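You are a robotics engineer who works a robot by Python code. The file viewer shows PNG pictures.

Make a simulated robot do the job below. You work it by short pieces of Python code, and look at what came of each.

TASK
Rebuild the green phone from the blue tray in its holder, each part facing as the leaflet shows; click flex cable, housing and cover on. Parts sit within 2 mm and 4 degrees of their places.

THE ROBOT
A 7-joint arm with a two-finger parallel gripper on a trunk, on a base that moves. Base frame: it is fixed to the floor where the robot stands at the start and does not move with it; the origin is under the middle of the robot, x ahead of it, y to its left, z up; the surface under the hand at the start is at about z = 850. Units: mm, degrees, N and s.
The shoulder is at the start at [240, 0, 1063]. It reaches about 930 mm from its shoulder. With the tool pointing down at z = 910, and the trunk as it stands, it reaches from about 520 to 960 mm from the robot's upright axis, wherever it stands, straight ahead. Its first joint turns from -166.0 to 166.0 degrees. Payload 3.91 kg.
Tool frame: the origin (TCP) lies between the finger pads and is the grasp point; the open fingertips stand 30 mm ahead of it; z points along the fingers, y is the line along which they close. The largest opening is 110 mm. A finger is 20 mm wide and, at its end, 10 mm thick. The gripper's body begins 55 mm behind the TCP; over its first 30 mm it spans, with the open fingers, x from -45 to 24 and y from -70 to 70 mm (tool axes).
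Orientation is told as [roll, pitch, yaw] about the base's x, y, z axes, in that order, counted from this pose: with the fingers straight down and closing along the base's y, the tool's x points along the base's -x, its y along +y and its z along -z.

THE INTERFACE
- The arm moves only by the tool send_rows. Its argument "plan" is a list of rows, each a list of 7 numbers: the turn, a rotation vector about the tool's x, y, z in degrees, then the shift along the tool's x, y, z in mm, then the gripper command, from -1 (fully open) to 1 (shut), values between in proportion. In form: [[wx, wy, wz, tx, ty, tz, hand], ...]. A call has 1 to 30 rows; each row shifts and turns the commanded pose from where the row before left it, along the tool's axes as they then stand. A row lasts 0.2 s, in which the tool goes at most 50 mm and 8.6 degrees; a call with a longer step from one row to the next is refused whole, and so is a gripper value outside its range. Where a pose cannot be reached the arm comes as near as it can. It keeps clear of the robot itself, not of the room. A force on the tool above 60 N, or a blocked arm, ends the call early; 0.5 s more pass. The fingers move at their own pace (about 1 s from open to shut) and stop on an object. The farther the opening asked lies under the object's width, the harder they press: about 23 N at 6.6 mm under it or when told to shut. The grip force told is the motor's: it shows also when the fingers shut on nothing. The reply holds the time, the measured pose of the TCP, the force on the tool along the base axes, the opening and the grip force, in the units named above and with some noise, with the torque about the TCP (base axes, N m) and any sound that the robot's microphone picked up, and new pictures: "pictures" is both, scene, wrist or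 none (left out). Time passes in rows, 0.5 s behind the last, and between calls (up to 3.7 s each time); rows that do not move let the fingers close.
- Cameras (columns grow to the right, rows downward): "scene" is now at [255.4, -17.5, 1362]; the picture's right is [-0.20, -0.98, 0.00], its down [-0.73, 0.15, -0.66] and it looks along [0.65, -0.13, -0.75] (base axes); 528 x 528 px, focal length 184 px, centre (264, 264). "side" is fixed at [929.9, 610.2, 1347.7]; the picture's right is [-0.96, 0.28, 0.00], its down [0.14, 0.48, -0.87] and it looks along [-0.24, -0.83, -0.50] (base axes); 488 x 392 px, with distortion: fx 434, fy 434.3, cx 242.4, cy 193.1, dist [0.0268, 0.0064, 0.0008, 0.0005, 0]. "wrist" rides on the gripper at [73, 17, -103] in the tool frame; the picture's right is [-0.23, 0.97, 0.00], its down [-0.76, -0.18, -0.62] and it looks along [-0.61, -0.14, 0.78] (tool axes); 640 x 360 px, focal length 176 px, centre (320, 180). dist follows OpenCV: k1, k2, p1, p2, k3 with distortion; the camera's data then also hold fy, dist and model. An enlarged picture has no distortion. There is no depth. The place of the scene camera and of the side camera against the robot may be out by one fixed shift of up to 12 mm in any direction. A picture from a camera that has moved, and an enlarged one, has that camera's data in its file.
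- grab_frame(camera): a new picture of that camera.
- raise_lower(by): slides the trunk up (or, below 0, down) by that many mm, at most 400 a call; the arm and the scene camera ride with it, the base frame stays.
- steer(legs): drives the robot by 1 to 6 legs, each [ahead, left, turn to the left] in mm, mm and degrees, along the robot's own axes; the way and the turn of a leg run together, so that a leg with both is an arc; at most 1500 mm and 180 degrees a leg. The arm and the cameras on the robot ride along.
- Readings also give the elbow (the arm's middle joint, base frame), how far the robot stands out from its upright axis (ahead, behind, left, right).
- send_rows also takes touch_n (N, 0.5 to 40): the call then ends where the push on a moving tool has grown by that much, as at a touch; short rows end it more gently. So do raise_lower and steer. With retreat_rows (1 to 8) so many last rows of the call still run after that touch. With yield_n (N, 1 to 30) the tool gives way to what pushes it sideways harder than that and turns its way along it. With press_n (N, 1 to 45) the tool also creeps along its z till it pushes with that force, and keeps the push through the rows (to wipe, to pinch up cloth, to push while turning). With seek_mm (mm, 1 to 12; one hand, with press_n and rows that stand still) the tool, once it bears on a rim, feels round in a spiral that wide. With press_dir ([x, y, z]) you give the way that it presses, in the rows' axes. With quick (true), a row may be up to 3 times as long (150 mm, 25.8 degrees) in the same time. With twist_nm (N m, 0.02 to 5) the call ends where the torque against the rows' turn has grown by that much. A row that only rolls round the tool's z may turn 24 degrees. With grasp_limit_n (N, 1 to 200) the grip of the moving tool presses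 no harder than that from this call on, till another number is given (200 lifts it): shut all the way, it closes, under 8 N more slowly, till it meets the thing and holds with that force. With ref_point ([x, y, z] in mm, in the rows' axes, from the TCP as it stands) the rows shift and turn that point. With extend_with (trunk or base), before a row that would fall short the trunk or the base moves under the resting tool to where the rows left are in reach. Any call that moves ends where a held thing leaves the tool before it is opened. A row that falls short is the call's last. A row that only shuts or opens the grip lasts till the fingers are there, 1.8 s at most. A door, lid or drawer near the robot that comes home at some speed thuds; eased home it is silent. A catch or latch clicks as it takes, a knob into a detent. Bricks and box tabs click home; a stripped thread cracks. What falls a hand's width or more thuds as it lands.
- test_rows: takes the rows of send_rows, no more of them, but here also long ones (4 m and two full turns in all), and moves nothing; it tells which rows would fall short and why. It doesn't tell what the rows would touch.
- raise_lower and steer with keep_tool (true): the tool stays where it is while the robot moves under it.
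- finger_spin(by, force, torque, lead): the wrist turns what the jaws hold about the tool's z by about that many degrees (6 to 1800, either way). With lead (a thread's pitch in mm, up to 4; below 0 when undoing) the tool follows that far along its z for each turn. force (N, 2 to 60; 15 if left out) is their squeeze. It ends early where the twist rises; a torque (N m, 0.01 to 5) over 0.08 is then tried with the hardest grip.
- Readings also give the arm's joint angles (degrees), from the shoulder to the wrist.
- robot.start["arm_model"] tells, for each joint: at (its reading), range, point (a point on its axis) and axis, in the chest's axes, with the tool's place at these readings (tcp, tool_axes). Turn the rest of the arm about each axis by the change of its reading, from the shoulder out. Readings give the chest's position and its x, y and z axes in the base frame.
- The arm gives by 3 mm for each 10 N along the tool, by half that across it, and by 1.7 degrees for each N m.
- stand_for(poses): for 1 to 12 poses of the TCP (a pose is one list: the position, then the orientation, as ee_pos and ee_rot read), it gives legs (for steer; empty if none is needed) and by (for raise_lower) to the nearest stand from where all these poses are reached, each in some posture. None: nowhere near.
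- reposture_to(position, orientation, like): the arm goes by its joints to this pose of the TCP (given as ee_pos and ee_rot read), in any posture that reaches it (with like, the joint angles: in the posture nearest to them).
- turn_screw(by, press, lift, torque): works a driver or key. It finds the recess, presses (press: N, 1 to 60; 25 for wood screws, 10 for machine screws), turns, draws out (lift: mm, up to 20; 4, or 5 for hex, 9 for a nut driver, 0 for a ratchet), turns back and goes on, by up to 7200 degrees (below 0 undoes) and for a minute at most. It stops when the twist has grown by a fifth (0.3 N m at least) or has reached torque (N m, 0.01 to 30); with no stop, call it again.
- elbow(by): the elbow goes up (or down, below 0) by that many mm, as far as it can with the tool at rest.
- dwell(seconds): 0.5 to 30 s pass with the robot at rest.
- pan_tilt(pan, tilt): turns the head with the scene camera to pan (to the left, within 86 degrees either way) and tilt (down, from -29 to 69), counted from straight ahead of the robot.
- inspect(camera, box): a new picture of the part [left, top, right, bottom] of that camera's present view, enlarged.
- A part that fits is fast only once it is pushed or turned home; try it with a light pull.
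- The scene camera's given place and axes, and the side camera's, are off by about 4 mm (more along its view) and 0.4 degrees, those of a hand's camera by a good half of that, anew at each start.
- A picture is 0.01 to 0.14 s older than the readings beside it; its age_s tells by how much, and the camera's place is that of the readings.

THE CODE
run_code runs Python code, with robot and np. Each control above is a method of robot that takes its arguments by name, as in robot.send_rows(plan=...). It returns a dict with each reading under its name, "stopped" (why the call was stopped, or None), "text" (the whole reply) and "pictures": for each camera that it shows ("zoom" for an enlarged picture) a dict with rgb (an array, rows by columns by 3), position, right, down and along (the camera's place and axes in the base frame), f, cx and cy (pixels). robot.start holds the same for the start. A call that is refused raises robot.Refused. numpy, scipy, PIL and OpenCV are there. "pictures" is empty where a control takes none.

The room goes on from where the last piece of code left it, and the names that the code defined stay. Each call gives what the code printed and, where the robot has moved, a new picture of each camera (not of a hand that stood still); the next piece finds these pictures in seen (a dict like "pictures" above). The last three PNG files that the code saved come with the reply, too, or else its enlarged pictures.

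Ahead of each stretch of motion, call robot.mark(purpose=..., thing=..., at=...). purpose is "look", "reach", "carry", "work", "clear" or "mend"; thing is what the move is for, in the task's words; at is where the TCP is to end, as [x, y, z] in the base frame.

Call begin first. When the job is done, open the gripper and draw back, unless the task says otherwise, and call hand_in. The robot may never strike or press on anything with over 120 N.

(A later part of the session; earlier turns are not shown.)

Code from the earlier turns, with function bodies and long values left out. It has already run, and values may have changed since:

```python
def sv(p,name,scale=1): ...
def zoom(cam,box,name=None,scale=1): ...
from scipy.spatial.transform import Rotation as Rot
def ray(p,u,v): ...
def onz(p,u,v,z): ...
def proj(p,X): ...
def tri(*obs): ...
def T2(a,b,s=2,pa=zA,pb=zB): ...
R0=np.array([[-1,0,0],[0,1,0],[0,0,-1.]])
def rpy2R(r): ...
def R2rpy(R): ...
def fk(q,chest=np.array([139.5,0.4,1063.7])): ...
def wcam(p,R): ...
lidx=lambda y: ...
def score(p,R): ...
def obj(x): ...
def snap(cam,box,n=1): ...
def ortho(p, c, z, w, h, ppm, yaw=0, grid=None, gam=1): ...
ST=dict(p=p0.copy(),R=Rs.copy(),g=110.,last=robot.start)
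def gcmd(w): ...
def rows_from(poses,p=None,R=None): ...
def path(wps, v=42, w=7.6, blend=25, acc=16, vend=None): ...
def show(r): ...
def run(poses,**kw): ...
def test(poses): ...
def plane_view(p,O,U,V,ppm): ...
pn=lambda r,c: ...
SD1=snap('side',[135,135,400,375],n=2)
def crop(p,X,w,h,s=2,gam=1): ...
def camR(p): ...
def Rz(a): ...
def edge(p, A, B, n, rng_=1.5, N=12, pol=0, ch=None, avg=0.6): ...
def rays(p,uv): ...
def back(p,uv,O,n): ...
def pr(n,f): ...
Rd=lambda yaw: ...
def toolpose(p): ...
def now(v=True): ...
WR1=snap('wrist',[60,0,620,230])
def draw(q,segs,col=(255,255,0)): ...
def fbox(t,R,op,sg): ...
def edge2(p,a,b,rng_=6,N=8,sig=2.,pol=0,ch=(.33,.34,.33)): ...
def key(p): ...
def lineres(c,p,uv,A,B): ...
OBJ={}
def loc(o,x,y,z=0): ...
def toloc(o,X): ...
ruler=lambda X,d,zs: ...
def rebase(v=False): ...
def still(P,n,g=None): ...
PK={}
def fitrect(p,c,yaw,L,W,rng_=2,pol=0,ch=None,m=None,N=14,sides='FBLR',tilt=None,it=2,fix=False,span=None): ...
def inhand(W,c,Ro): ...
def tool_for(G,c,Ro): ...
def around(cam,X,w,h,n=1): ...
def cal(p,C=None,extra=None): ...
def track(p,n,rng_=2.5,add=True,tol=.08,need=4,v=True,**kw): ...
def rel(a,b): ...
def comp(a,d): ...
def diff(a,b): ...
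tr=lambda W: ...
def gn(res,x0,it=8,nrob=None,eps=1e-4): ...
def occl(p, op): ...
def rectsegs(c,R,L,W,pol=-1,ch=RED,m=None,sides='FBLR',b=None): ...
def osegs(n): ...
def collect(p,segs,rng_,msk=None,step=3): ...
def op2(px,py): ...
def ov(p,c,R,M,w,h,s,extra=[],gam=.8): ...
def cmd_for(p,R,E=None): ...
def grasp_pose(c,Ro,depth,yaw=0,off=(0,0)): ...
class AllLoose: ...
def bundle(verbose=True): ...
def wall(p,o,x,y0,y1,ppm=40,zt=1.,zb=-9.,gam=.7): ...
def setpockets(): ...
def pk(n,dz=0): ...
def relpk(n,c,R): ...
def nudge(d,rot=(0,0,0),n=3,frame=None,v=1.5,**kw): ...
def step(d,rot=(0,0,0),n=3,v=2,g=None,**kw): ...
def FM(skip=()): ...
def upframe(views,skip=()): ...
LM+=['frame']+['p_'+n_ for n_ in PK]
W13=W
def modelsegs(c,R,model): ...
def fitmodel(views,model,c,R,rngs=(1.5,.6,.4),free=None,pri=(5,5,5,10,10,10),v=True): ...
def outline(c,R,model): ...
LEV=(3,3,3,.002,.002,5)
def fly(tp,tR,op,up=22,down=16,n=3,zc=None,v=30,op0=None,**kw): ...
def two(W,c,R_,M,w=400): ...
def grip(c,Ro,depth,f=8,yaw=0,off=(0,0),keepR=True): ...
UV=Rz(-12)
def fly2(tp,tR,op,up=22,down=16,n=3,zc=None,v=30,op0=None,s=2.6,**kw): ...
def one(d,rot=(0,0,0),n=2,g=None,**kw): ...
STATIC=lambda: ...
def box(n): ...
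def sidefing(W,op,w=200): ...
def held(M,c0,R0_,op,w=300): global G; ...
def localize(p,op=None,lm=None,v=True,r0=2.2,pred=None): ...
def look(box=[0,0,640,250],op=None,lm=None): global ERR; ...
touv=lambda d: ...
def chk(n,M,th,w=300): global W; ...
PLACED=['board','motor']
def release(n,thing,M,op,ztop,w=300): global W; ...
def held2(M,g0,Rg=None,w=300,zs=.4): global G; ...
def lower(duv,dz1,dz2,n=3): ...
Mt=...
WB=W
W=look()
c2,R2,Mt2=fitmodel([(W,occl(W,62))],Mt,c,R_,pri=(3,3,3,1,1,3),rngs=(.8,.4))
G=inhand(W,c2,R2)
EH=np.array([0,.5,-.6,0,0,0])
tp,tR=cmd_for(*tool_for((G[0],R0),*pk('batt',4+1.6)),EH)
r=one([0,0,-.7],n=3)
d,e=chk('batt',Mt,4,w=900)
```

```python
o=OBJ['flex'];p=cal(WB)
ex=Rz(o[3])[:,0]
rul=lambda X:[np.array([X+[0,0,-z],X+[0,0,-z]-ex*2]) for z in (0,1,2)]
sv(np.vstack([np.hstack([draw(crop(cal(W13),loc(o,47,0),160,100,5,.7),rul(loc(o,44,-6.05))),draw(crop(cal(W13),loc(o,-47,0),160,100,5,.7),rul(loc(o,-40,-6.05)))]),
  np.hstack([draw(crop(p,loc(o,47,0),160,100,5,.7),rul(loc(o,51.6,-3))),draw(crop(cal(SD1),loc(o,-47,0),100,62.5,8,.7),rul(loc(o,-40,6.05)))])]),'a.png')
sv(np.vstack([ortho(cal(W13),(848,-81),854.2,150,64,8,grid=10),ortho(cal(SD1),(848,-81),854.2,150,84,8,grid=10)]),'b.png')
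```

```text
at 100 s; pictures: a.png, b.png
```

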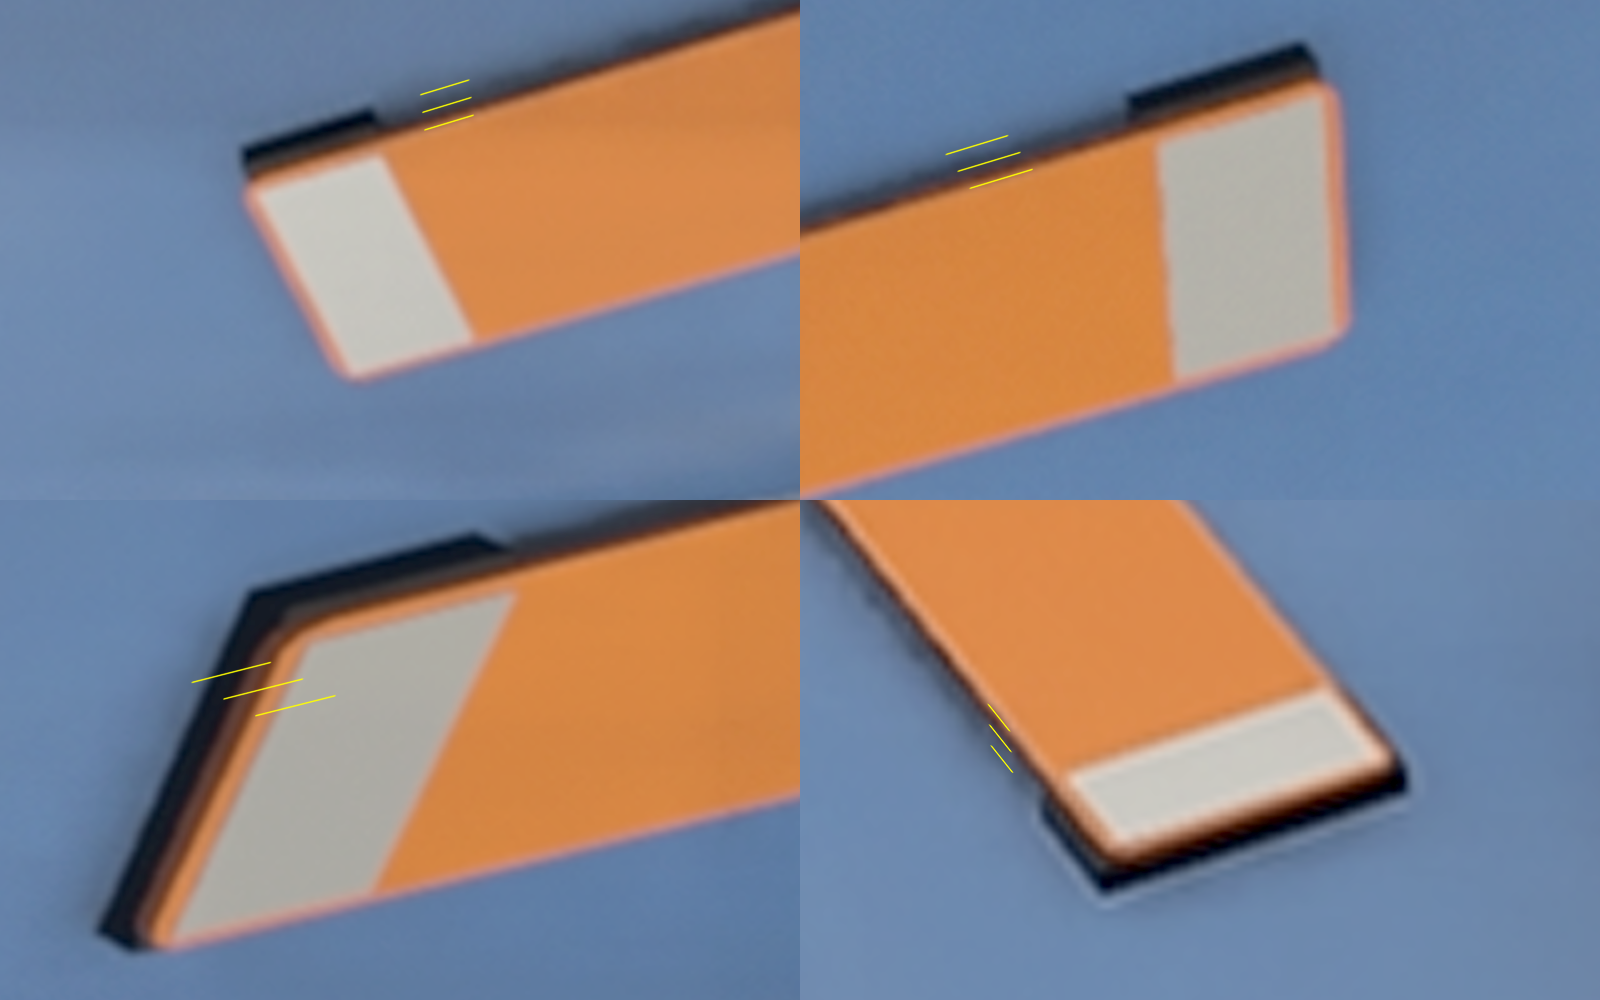

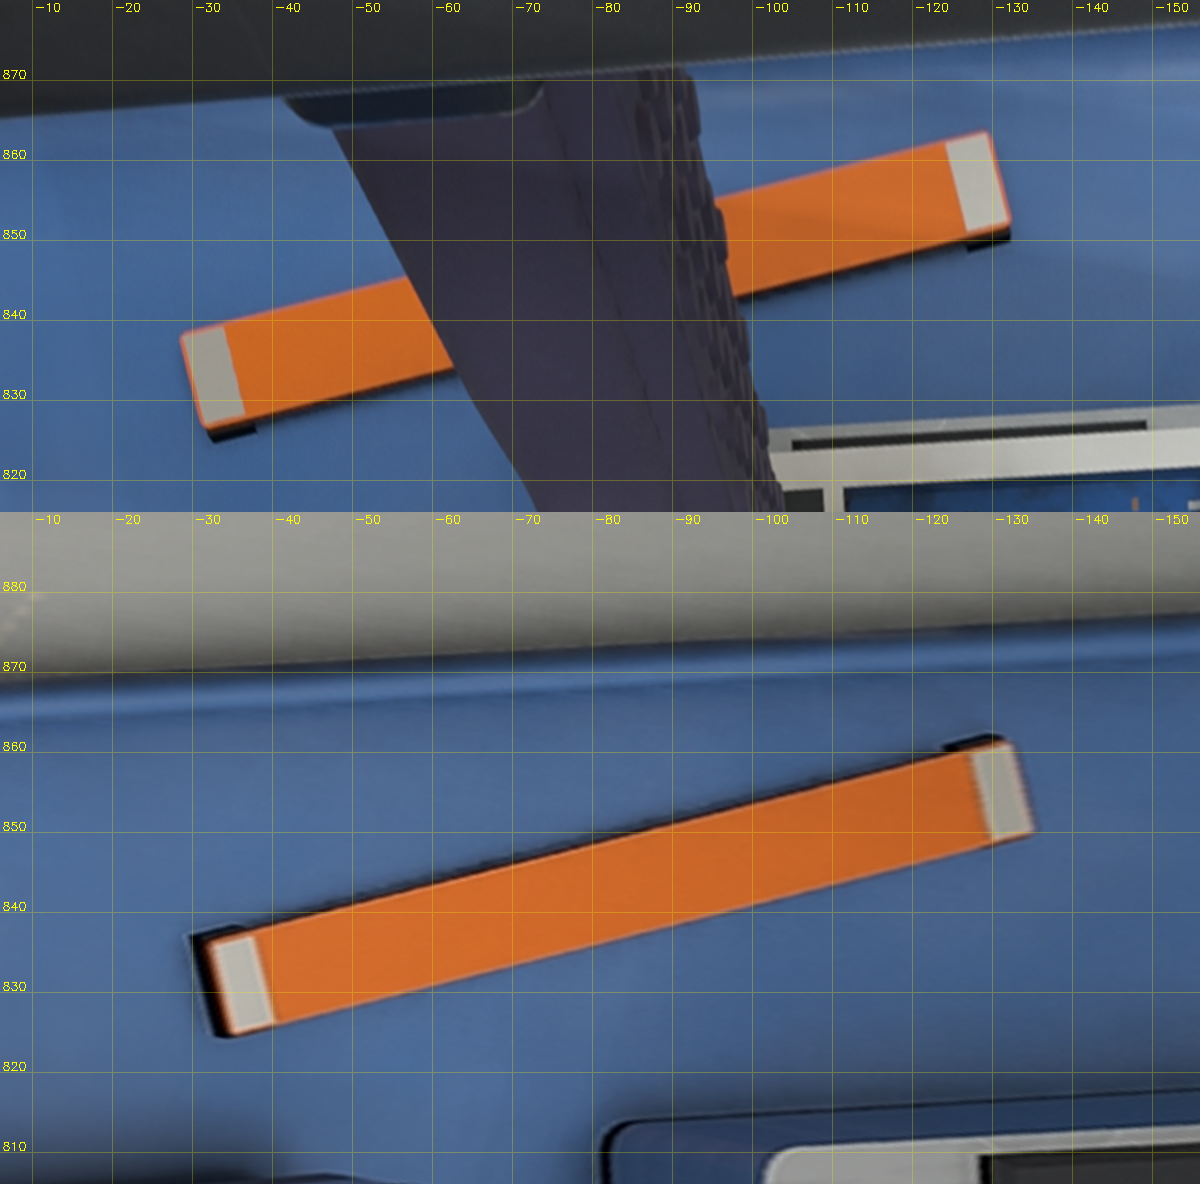

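```python
Mf=[dict(x=0,y=0,z=0,L=o[4],W=o[5]),dict(x=48.6,y=0,z=.05,L=5,W=11.2,pol=-1,ch=(0,0,1),b=0),dict(x=-48.6,y=0,z=.05,L=5,W=11.2,pol=-1,ch=(0,0,1),b=0)]
cf,Rf,Mf=fitmodel([(cal(p),None) for p in(W13,WB,SD1,WR1)],Mf,o[:3],Rz(o[3]+180),pri=LEV,rngs=(.5,.4),free=[(i,k) for i in (1,2) for k in 'xLW'])
EH=np.array([.3,0,-.7,0,0,0]);ERR=EH.copy()
gp,gR=cmd_for(*grasp_pose(cf,Rf,1.3),EH)
P_=path([(ST['p']+[0,0,20],None,None),(gp+[0,0,40],gR,17.5),(gp+[0,0,5],None,17.5)],v=30,acc=8,blend=18);test(P_)
robot.mark(purpose='reach',thing='flex cable',at=gp.tolist())
r=run(still(P_,3))
W=look();c,R_,_=fitmodel([(W,occl(W,18))],Mf,cf,Rf,pri=LEV,rngs=(.8,.4))
ih=inhand(W,c,R_);print(ih[0],Rot.from_matrix(R0@ih[1]).as_euler('xyz',degrees=True),(c-W['t']-W['R']@[0,0,30])@UV)
two(W,c,R_,Mf,900);WF=W
```

```text
part [843.34 -80.93 856.  ] rpy [ -0.    0.  104.2] sd [0.02 0.03 0.01 0.   0.   0.02] inl 343/343 med 0.22
      {'x': 0.0, 'y': 0.0, 'z': 0.0, 'L': 103.19, 'W': 12.11}
      {'x': 48.54, 'y': 0.0, 'z': 0.05, 'L': 5.29, 'W': 11.24}
      {'x': -48.53, 'y': 0.0, 'z': 0.05, 'L': 5.23, 'W': 11.23}
20 rows: every row is in reach
t 104.2 pos [844.0, -79.8, 889.7] rot [-0.1, -0.1, 104.0] F [0.2, 0.2, -0.6] M [-0.01, -0.03, -0.04] open 18.9 gf 0.1 q [-30.6, 96.7, 93.7, 76.5, 82.8, 88.0, 30.4]  
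    mean force: [-0.42, -0.01, 0.07]
    joints allow a turn about the tool's z of: [140.0, -200.0]
   cmd [843.04 -80.93 890.4 ] [ -0.    0.  104.2] err [ 0.96  1.13 -0.7 ] [ 0.12 -0.07 -0.2 ]
   true [843.61 -80.91 890.37] [ -0.12  -0.1  104.  ] sd [0.02 0.03 0.04] minus cmd [ 0.57  0.02 -0.03  0.12 -0.09 -0.2 ] inl 132/132 med 0.25 3 marks
   part [843.34 -80.93 856.08] rpy [  0.     0.   104.18] sd [0.01 0.02 0.05 0.   0.   0.02] inl 78/78 med 0.19
[ 0.02  0.34 34.3 ] [0.12 0.1  0.18] [-0.29 -0.15 -4.3 ]
at 104 s; pictures: scene, wrist, side, a.png
```

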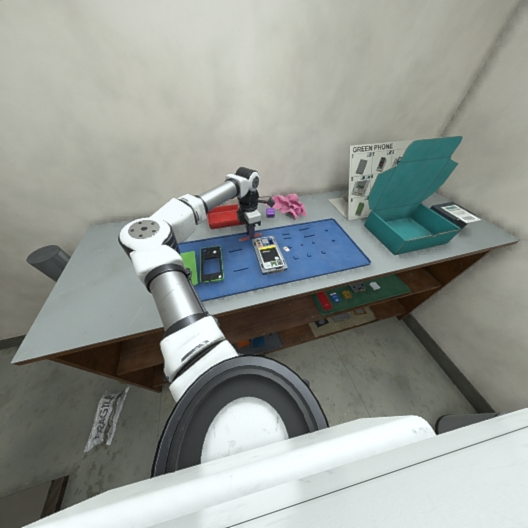

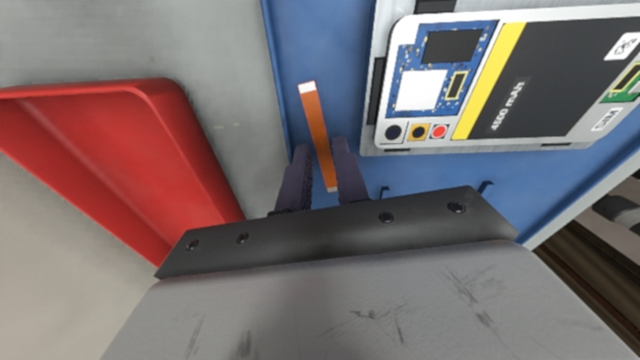

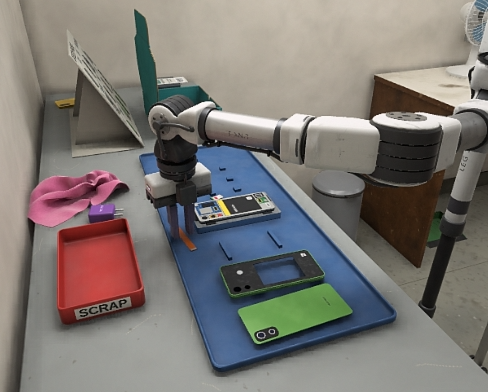

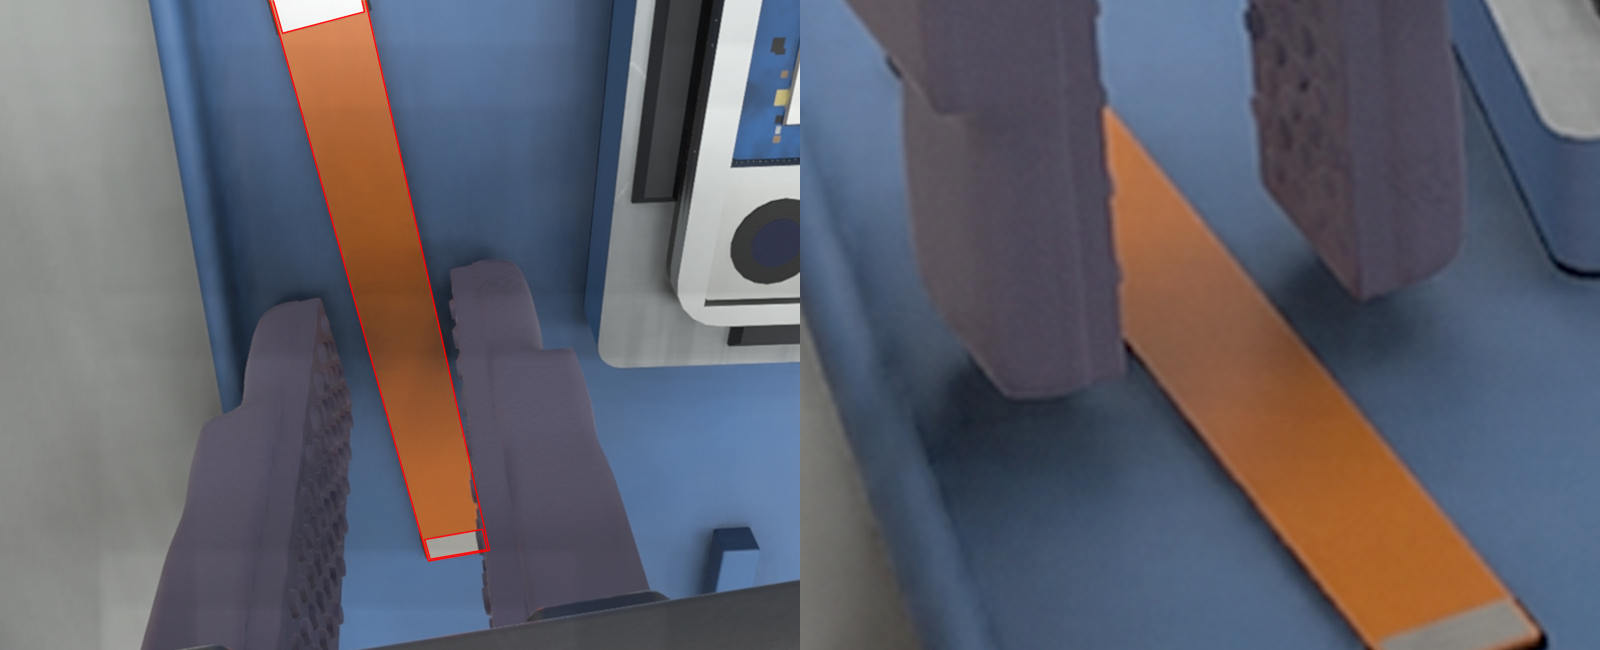

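```python
F=OBJ['frame']
Mc=[dict(x=0,y=0,z=0,L=7.55,W=15.02),dict(x=0,y=0,z=0,L=5.65,W=13.09,pol=1)]
CON=[]
for x,y in((37.1,-3.7),(-61.1,-4.2)):
    cc,Rc,_=fitmodel([(W,None),(around('side',loc(F,x,y),80,60),None)],Mc,loc(F,x,y,-1.15),Rz(F[3]),pri=(2,2,.1,.002,.002,1),rngs=(.9,.4));CON.append(toloc(F,cc))
print(CON)
r=lower((0,0),-3,-2.3,n=2)
W=look();c,R_,_=fitmodel([(W,occl(W,18))],Mf,cf,Rf,pri=LEV,rngs=(.8,.4))
ih=inhand(W,c,R_);print(ih[0],Rot.from_matrix(R0@ih[1]).as_euler('xyz',degrees=True));two(W,c,R_,Mf,900)
```

```text
part [ 764.93 -133.55  873.89] rpy [0.   0.   3.04] sd [0.03 0.02 0.05 0.   0.   0.2 ] inl 92/92 med 0.20
   part [ 667.02 -139.45  874.03] rpy [ 0.  -0.   3.1] sd [0.06 0.03 0.05 0.   0.   0.38] inl 73/73 med 0.23
[array([37.05, -3.69, -1.27]), array([-61.04,  -4.33,  -1.13])]
t 105.3 pos [843.3, -80.1, 885.4] rot [-0.1, -0.1, 104.0] F [-0.5, 0.6, -0.2] M [-0.02, 0.0, 0.02] open 18.9 gf 0.1 q [-30.6, 96.3, 94.0, 76.5, 83.1, 87.6, 30.4]  
    mean force: [-0.35, -0.53, 0.15]
    joints allow a turn about the tool's z of: [140.0, -200.0]
   cmd [843.04 -80.93 885.1 ] [ -0.    0.  104.2] err [0.26 0.83 0.3 ] [ 0.12 -0.07 -0.2 ]
   true [843.66 -80.93 885.1 ] [ -0.1   -0.09 104.  ] sd [0.02 0.03 0.04] minus cmd [ 0.62 -0.   -0.    0.11 -0.08 -0.2 ] inl 130/130 med 0.18 3 marks
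   moved uv [ 0.06 -0.01 -5.27] [-0.01  0.01  0.  ]
   part [843.33 -80.93 856.05] rpy [  0.     0.   104.19] sd [0.01 0.02 0.05 0.   0.   0.02] inl 82/82 med 0.17
[-0.04  0.37 29.05] [0.1  0.09 0.19]
at 105 s; pictures: scene, wrist, side, a.png
```

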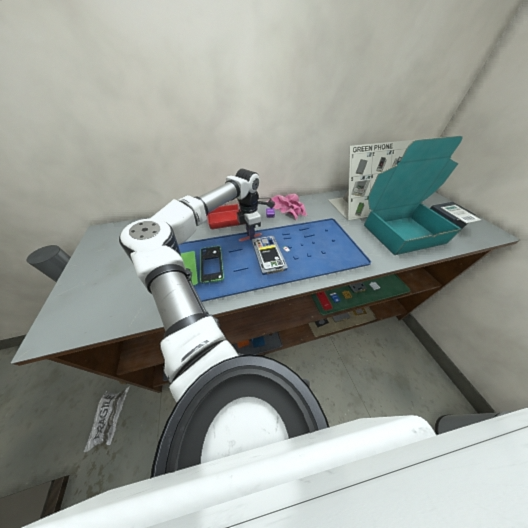

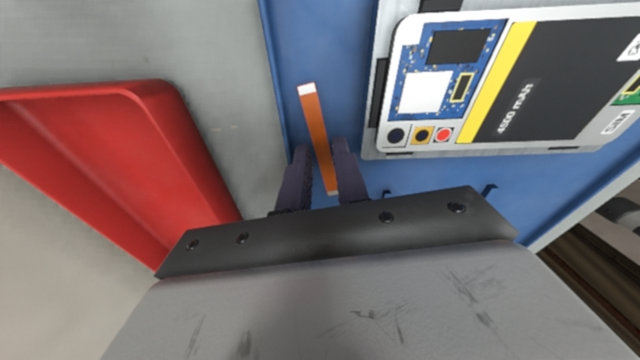

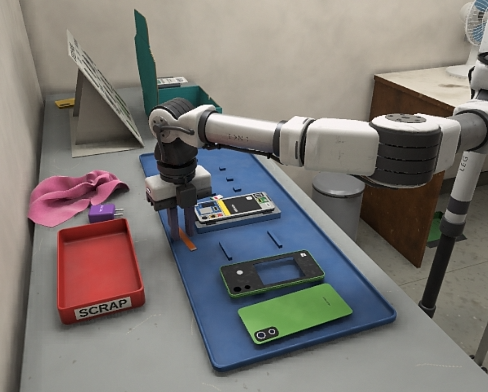

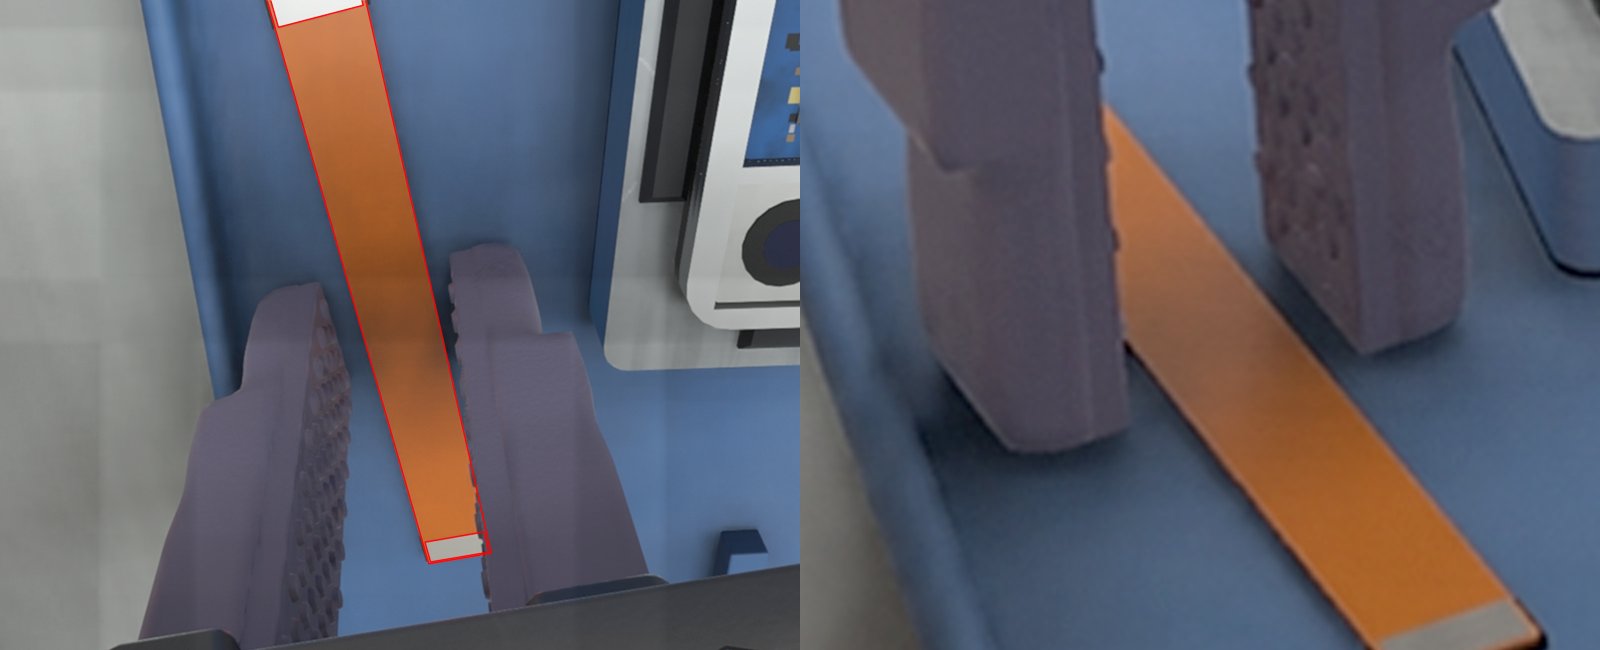

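```python
LM.remove('flex')
r=run(still([],1,0),grasp_limit_n=6)
W=look()
c2,R2,_=fitmodel([(W,occl(W,12))],Mf,c,R_,pri=(3,3,3,2,2,3),rngs=(.8,.4))
G=inhand(W,c2,R2);print(G[0],Rot.from_matrix(R0@G[1]).as_euler('xyz',degrees=True));two(W,c2,R2,Mf,900)
```

```text
t 106.5 pos [843.3, -80.1, 885.3] rot [-0.1, -0.1, 104.0] F [0.0, 0.1, 0.9] M [0.02, -0.02, 0.04] open 11.5 gf 9.4 q [-30.6, 96.3, 94.0, 76.6, 83.1, 87.6, 30.4]  
    mean force: [0.01, 0.07, 0.03]
    joints allow a turn about the tool's z of: [140.0, -200.0]
   cmd [843.04 -80.93 885.1 ] [ -0.    0.  104.2] err [0.26 0.83 0.2 ] [ 0.12 -0.07 -0.2 ]
   true [843.61 -81.01 884.99] [ -0.08  -0.16 104.  ] sd [0.03 0.06 0.1 ] minus cmd [ 0.57 -0.07 -0.11  0.17 -0.04 -0.2 ] inl 84/84 med 0.24 2 marks
   moved uv [-0.03 -0.08 -0.11] [ 0.05  0.05 -0.  ]
   part [843.54 -80.86 856.07] rpy [  0.42  -0.25 104.05] sd [0.09 0.08 0.66 0.76 1.21 0.12] inl 62/62 med 0.20
[-0.08  0.07 28.93] [ 0.5  -0.09  0.05]
at 107 s; pictures: scene, wrist, side, a.png
```

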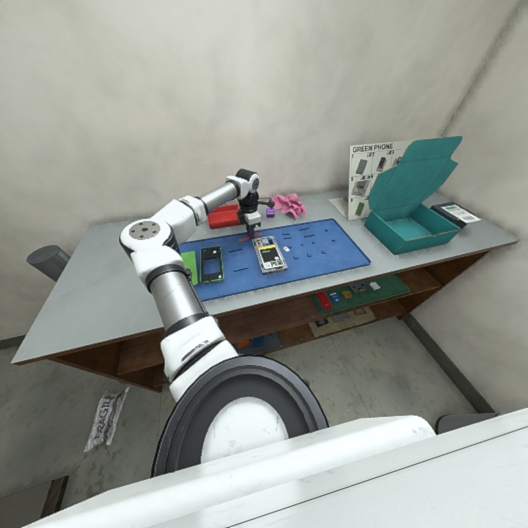

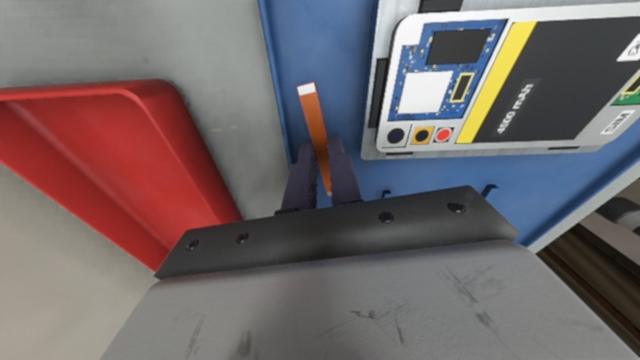

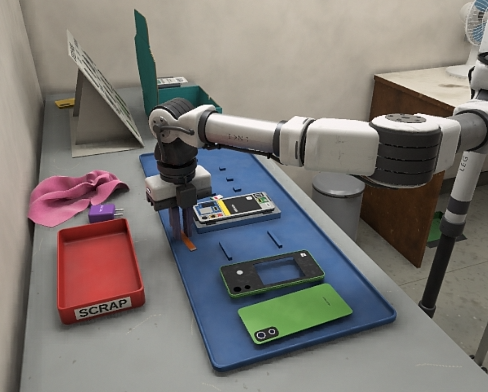

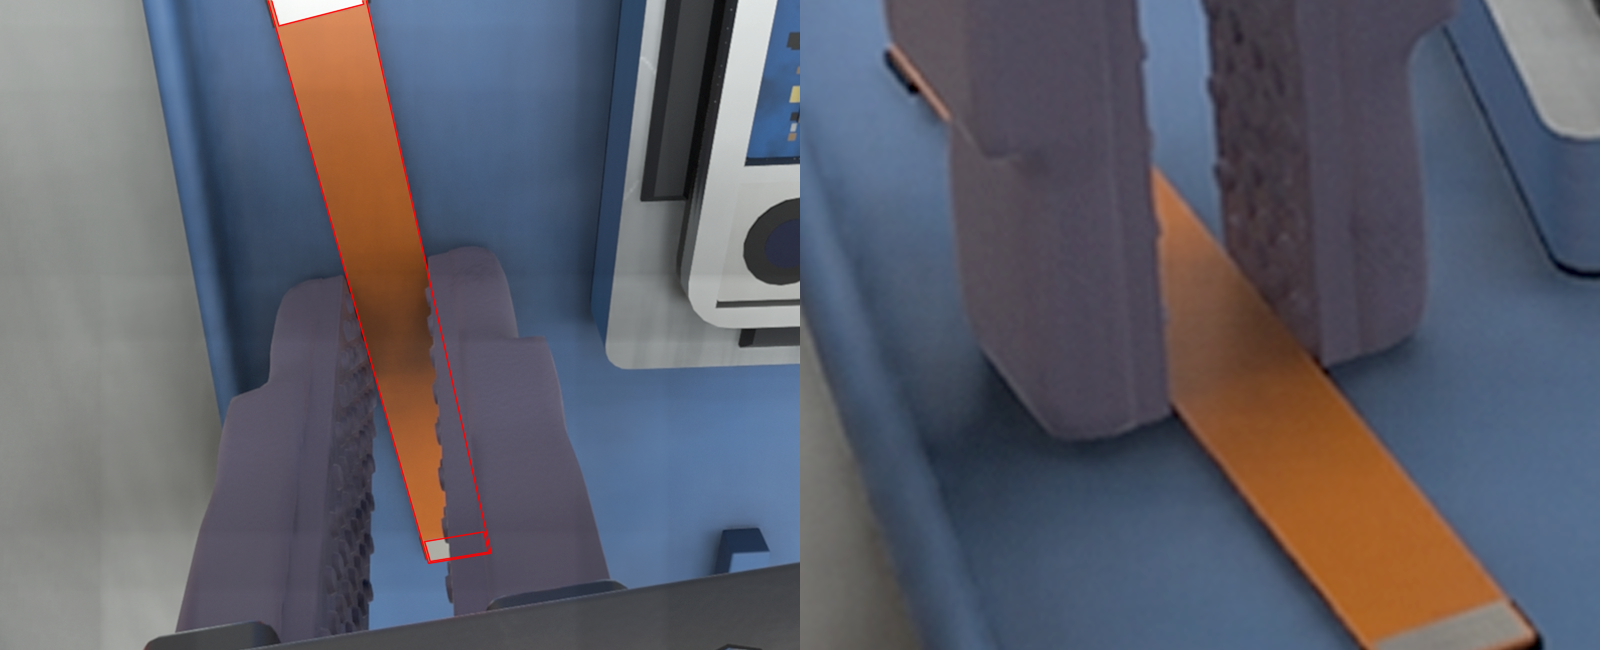

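```python
G=(np.array([-.1,.06,29.05]),R0.copy())
PK['flex']=np.array([-12.0,-3.95,103,12]);PLACED.append('flex');setpockets()
def attach():
    F=OBJ['frame']
    for n_,(v,L_,W_) in ATT.items(): OBJ[n_]=np.r_[loc(F,*v[:3]),F[3]+v[3],L_,W_]
ATT={}
def addatt(n_,views,x,y,z,L_,W_):
    F=OBJ['frame'];cc,Rc,_=fitmodel(views,[dict(x=0,y=0,z=0,L=L_,W=W_)],loc(F,x,y,z),Rz(F[3]),pri=(2,2,.05,.002,.002,1),rngs=(.9,.4))
    ATT[n_]=(np.r_[toloc(F,cc),Rot.from_matrix(Rc).as_euler('xyz',degrees=True)[2]-F[3]],L_,W_);LM.append(n_);attach()
addatt('p_blab',[(W,None),(WF,None)],-13.4-29.17,-.25-19.15,.12,11.09,11.07)
addatt('p_shield',[(W,None),(WF,None)],52.9+5.56,-9.7+8,-.55,24.92,21.57)
EH=np.array([.3,.2,-.6,0,0,0]);ERR=EH.copy()
c_,R_=pk('flex',.6+2.0);tp,tR=cmd_for(*tool_for(G,c_,R_@Rz(.2)),EH)
robot.mark(purpose='carry',thing='flex cable',at=(tp-[0,0,1.5]).tolist())
r=run(still(path([(ST['p']+[0,0,48],None,None),(tp+[0,0,18],tR,None),(tp,None,None)],v=28,acc=7,blend=16),3))
d,e=chk('flex',Mf,1.8,w=1000)
```

```text
part [ 686.49 -153.61  875.27] rpy [-0.   -0.    3.09] sd [0.08 0.02 0.05 0.   0.   0.45] inl 31/31 med 0.14
   part [ 785.7  -130.36  874.52] rpy [-0.   -0.    3.02] sd [0.03 0.01 0.05 0.   0.   0.1 ] inl 62/80 med 0.41
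t 111.4 pos [715.8, -136.2, 907.4] rot [0.0, -0.1, 3.2] F [-0.1, -0.9, -0.1] M [0.0, -0.02, 0.01] open 11.5 gf 10.1 q [-36.7, 95.3, 86.9, 104.5, 84.2, 91.5, 108.8]  
    mean force: [-0.04, -0.2, 0.21]
    joints allow a turn about the tool's z of: [60.0, -290.0]
   cmd [ 715.56 -136.71  907.41] [0.   0.   3.28] err [ 0.24  0.51 -0.01] [ 0.01 -0.1  -0.08]
   true [ 715.98 -136.19  907.34] [-0.09 -0.12  3.08] sd [0.03 0.02 0.03] minus cmd [ 0.42  0.51 -0.07 -0.09 -0.12 -0.2 ] inl 136/136 med 0.26 5 marks
   slip in hand [ 0.02  0.   -0.  ]
   vs pocket [0.2  0.26 1.33] [-0.09 -0.12  0.  ]
   underside uv [0.13 0.3  1.33]
at 111 s; pictures: scene, wrist, side, a.png
```

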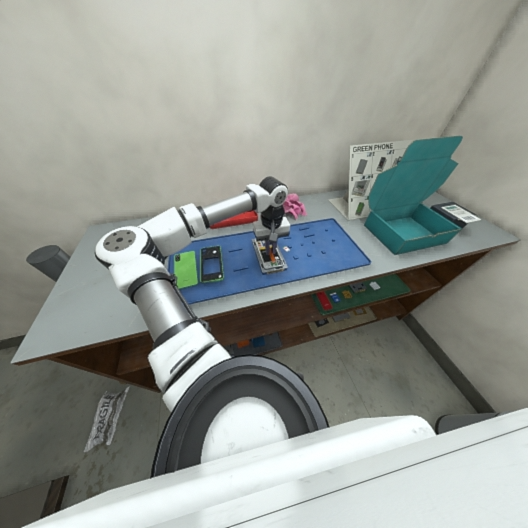

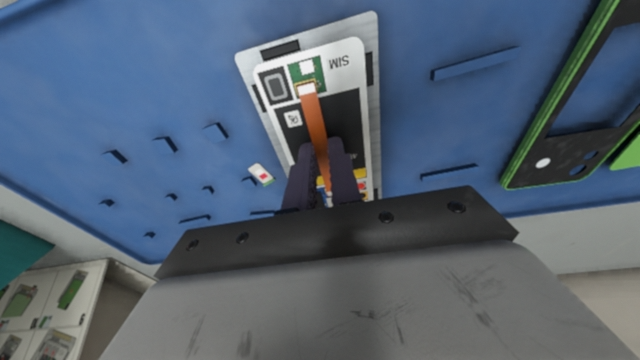

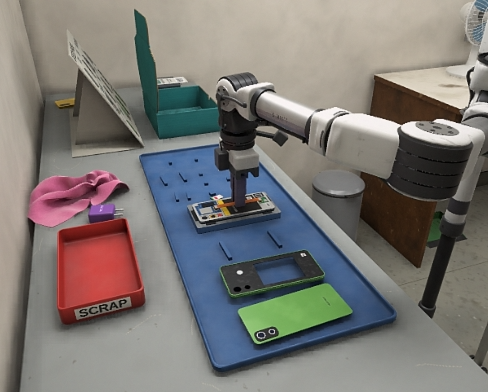

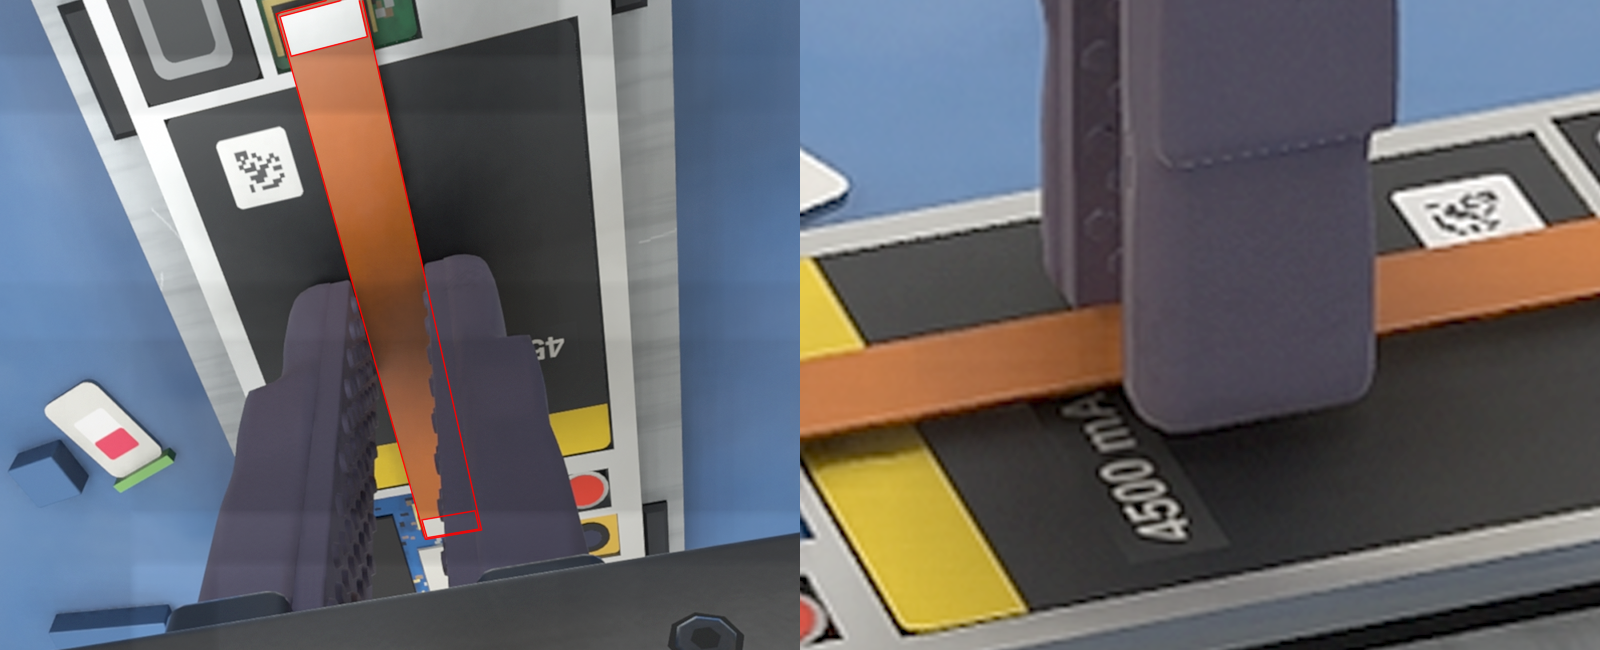

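```python
r=lower((0,0),-1,-1,n=2)
d,e=chk('flex',Mf,1.8,w=1000)
if max(abs(d[:2]))<.7 and r['mean force'][2]<1.5:
    robot.mark(purpose='clear',thing='flex cable',at=(ST['p']+[0,0,10]).tolist())
    r=run(still([],1,19));W=look()
    D=around('side',OBJ['frame'][:3],125,60,2)
    c,R_,_=fitmodel([(W,occl(W,19))],Mf,*pk('flex',.6),pri=(2,2,2,1,2,2),rngs=(1,.5,.4));relpk('flex',c,R_)
    sv(ov(W,c,R_,Mf,900,900,1.1),'a.png');sv(ov(D,c,R_,Mf,400,200,4),'b.png')
```

```text
t 112.5 pos [716.4, -135.4, 905.7] rot [0.0, -0.1, 3.2] F [0.0, -0.4, -0.2] M [0.01, 0.0, 0.03] open 11.5 gf 9.8 q [-36.7, 95.2, 87.1, 104.6, 84.3, 91.4, 108.8]  
    mean force: [0.16, 0.03, -0.27]
    joints allow a turn about the tool's z of: [60.0, -290.0]
   cmd [ 715.56 -136.71  905.41] [0.   0.   3.28] err [0.84 1.31 0.29] [ 0.01 -0.1  -0.08]
   true [ 716.   -136.17  905.9 ] [-0.09 -0.12  3.08] sd [0.03 0.02 0.03] minus cmd [ 0.44  0.53  0.49 -0.08 -0.13 -0.2 ] inl 134/134 med 0.27 5 marks
   moved uv [ 0.01  0.02 -1.44] [ 0. -0.  0.]
   slip in hand [ 0.02  0.   -0.  ]
   vs pocket [ 0.22  0.28 -0.11] [-0.09 -0.12  0.  ]
   underside uv [ 0.14  0.32 -0.11]
t 113.3 pos [716.5, -135.4, 905.3] rot [0.0, -0.1, 3.2] F [-0.9, 0.1, -0.4] M [-0.01, -0.01, -0.03] open 19.6 gf 0.1 q [-36.7, 95.2, 87.1, 104.6, 84.3, 91.4, 108.8]  
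    mean force: [-0.06, 0.17, 0.25]
    joints allow a turn about the tool's z of: [60.0, -290.0]
   cmd [ 715.56 -136.71  905.41] [0.   0.   3.28] err [ 0.94  1.31 -0.11] [ 0.01 -0.1  -0.08]
   true [ 716.01 -136.14  905.44] [-0.11 -0.16  3.07] sd [0.03 0.02 0.03] minus cmd [ 0.45  0.57  0.04 -0.1  -0.17 -0.2 ] inl 114/126 med 0.19 5 marks
   moved uv [ 0.    0.04 -0.45] [-0.01 -0.04 -0.01]
   part [ 716.58 -136.05  877.2 ] rpy [ 0.08 -0.4   3.17] sd [0.06 0.05 0.37 0.83 0.48 0.07] inl 72/72 med 0.15
   vs pocket [0.64 0.36 2.04] [ 0.08 -0.4   0.09]
at 113 s; pictures: scene, wrist, side, a.png, b.png
```

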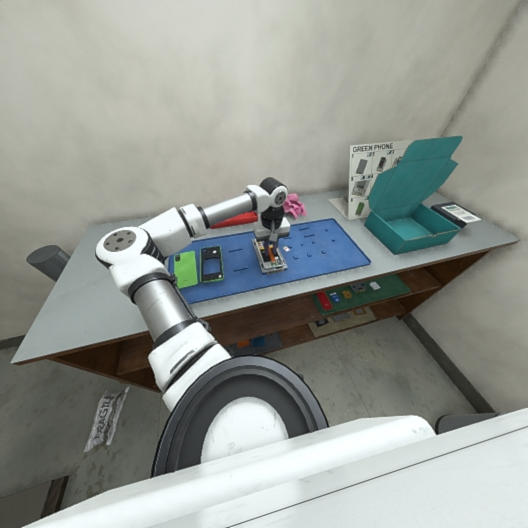

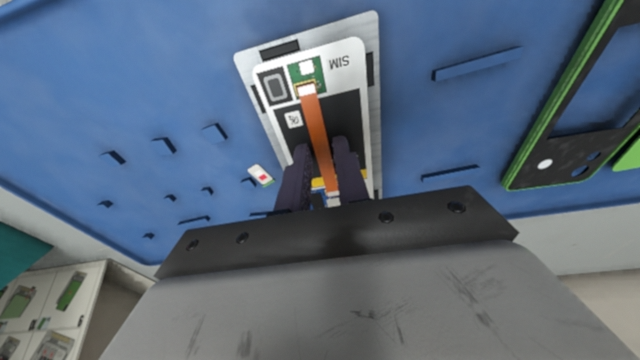

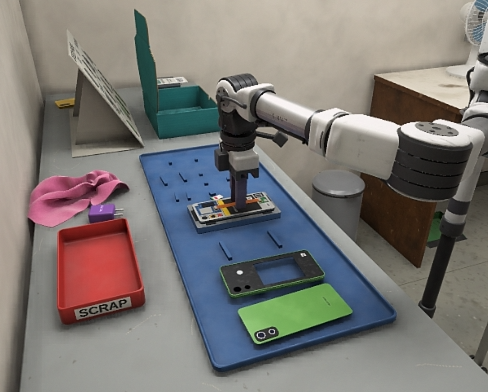

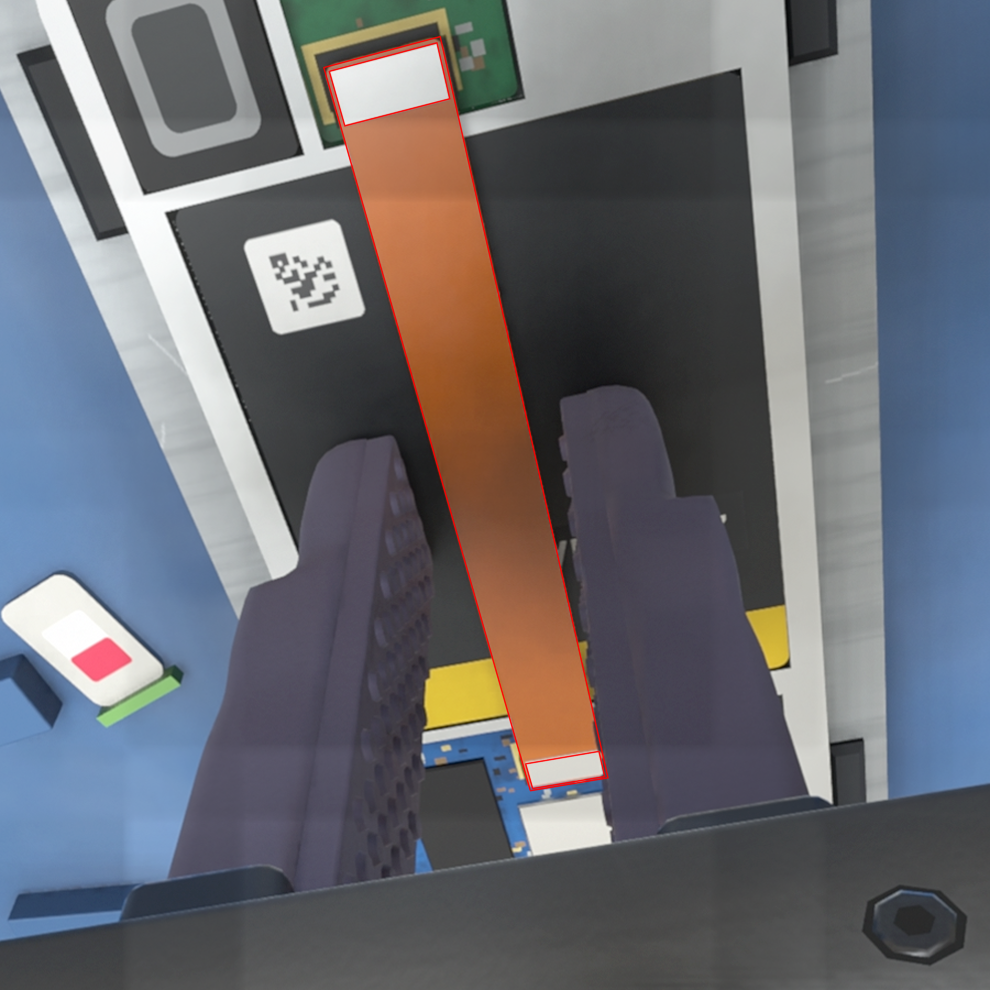

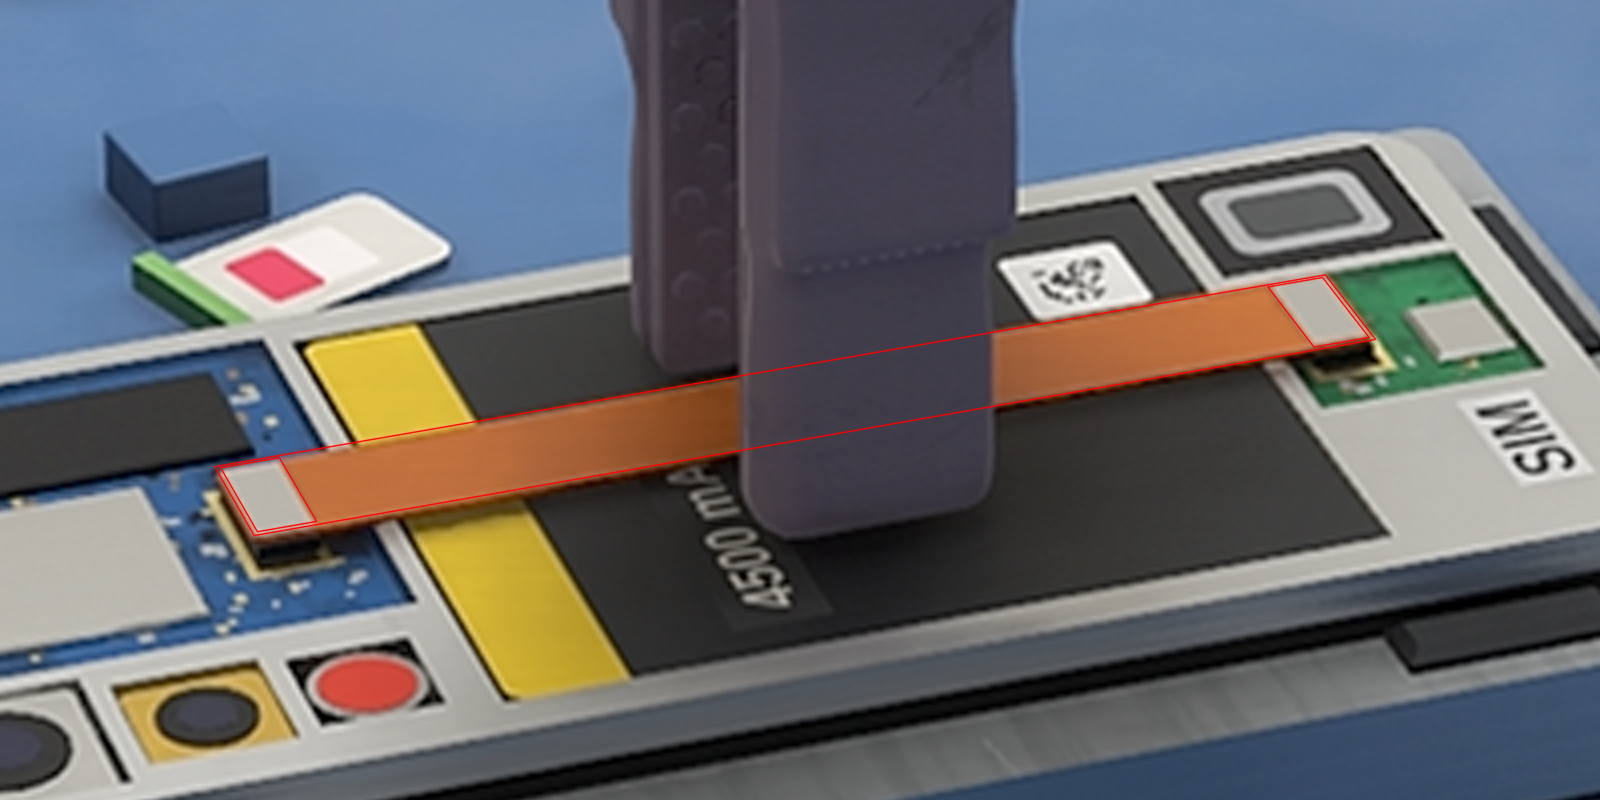

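```python
c,R_,_=fitmodel([(W,occl(W,19)),(D,None)],Mf,c,R_,pri=(2,2,2,1,2,2),rngs=(.6,.4));relpk('flex',c,R_)
F=OBJ['frame'];ERR=np.array([.45,.5,-.1,0,0,0])
def press_at(X,ztouch,over,up=7,v=18,dz=1.0,hold=3,g=0):
    # X: seat point of the fingertips (true); ztouch: height above it where the touch is expected
    tp=np.array(X)+[0,0,30]-ERR[:3];pre=tp+[0,0,ztouch+1.2]
    a=ST['p'].copy();a[2]=max(a[2]+3,pre[2]+up)
    P_=path([(a,None,None),(pre+[0,0,up],None,g),(pre,None,g)],v=v,acc=6,blend=6)
    P_=[(p,R,gg if np.linalg.norm((p-a)[:2])<3 else g) for p,R,gg in P_]
    n=int(np.ceil((ztouch+1.2+over)/dz))
    P_+=[(pre-[0,0,(ztouch+1.2+over)*(i+1)/n],ST['R'],g) for i in range(n)]
    print(len(P_)+hold,'rows');return run(still(P_,hold))
X=loc(F,36,-3.7,.6)
robot.mark(purpose='work',thing='flex cable',at=(X+[0,0,30]).tolist())
r=press_at(X,1.6,3.2)
E0=ERR.copy();ERR[2]+=3;W=look();ERR=E0
D=around('side',OBJ['frame'][:3],125,60,2);sv(ov(D,*pk('flex',.6),Mf,400,200,4),'b.png')
```

```text
part [ 716.58 -136.07  876.98] rpy [-0.17 -0.02  3.12] sd [0.02 0.01 0.03 0.29 0.03 0.02] inl 155/155 med 0.28
   vs pocket [0.64 0.33 1.83] [-0.17 -0.02  0.04]
16 rows
t 116.6 pos [762.4, -131.5, 905.1] rot [-0.3, -0.2, 3.0] F [0.1, 0.5, 2.7] M [-0.03, 0.02, -0.01] open 0.0 gf 10.0 q [-33.2, 95.0, 87.9, 94.3, 84.9, 91.5, 115.7]  
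    mean force: [-0.29, -0.31, 4.14]
    joints allow a turn about the tool's z of: [50.0, -290.0]
   cmd [ 763.43 -134.12  902.66] [0.   0.   3.28] err [-1.03  2.62  2.44] [-0.29 -0.22 -0.28]
   true [ 764.01 -133.23  905.51] [-0.25 -0.22  2.98] sd [0.04 0.04 0.04] minus cmd [ 0.58  0.88  2.85 -0.24 -0.24 -0.3 ] inl 104/104 med 0.19 4 marks
at 117 s; pictures: scene, wrist, side, b.png
```

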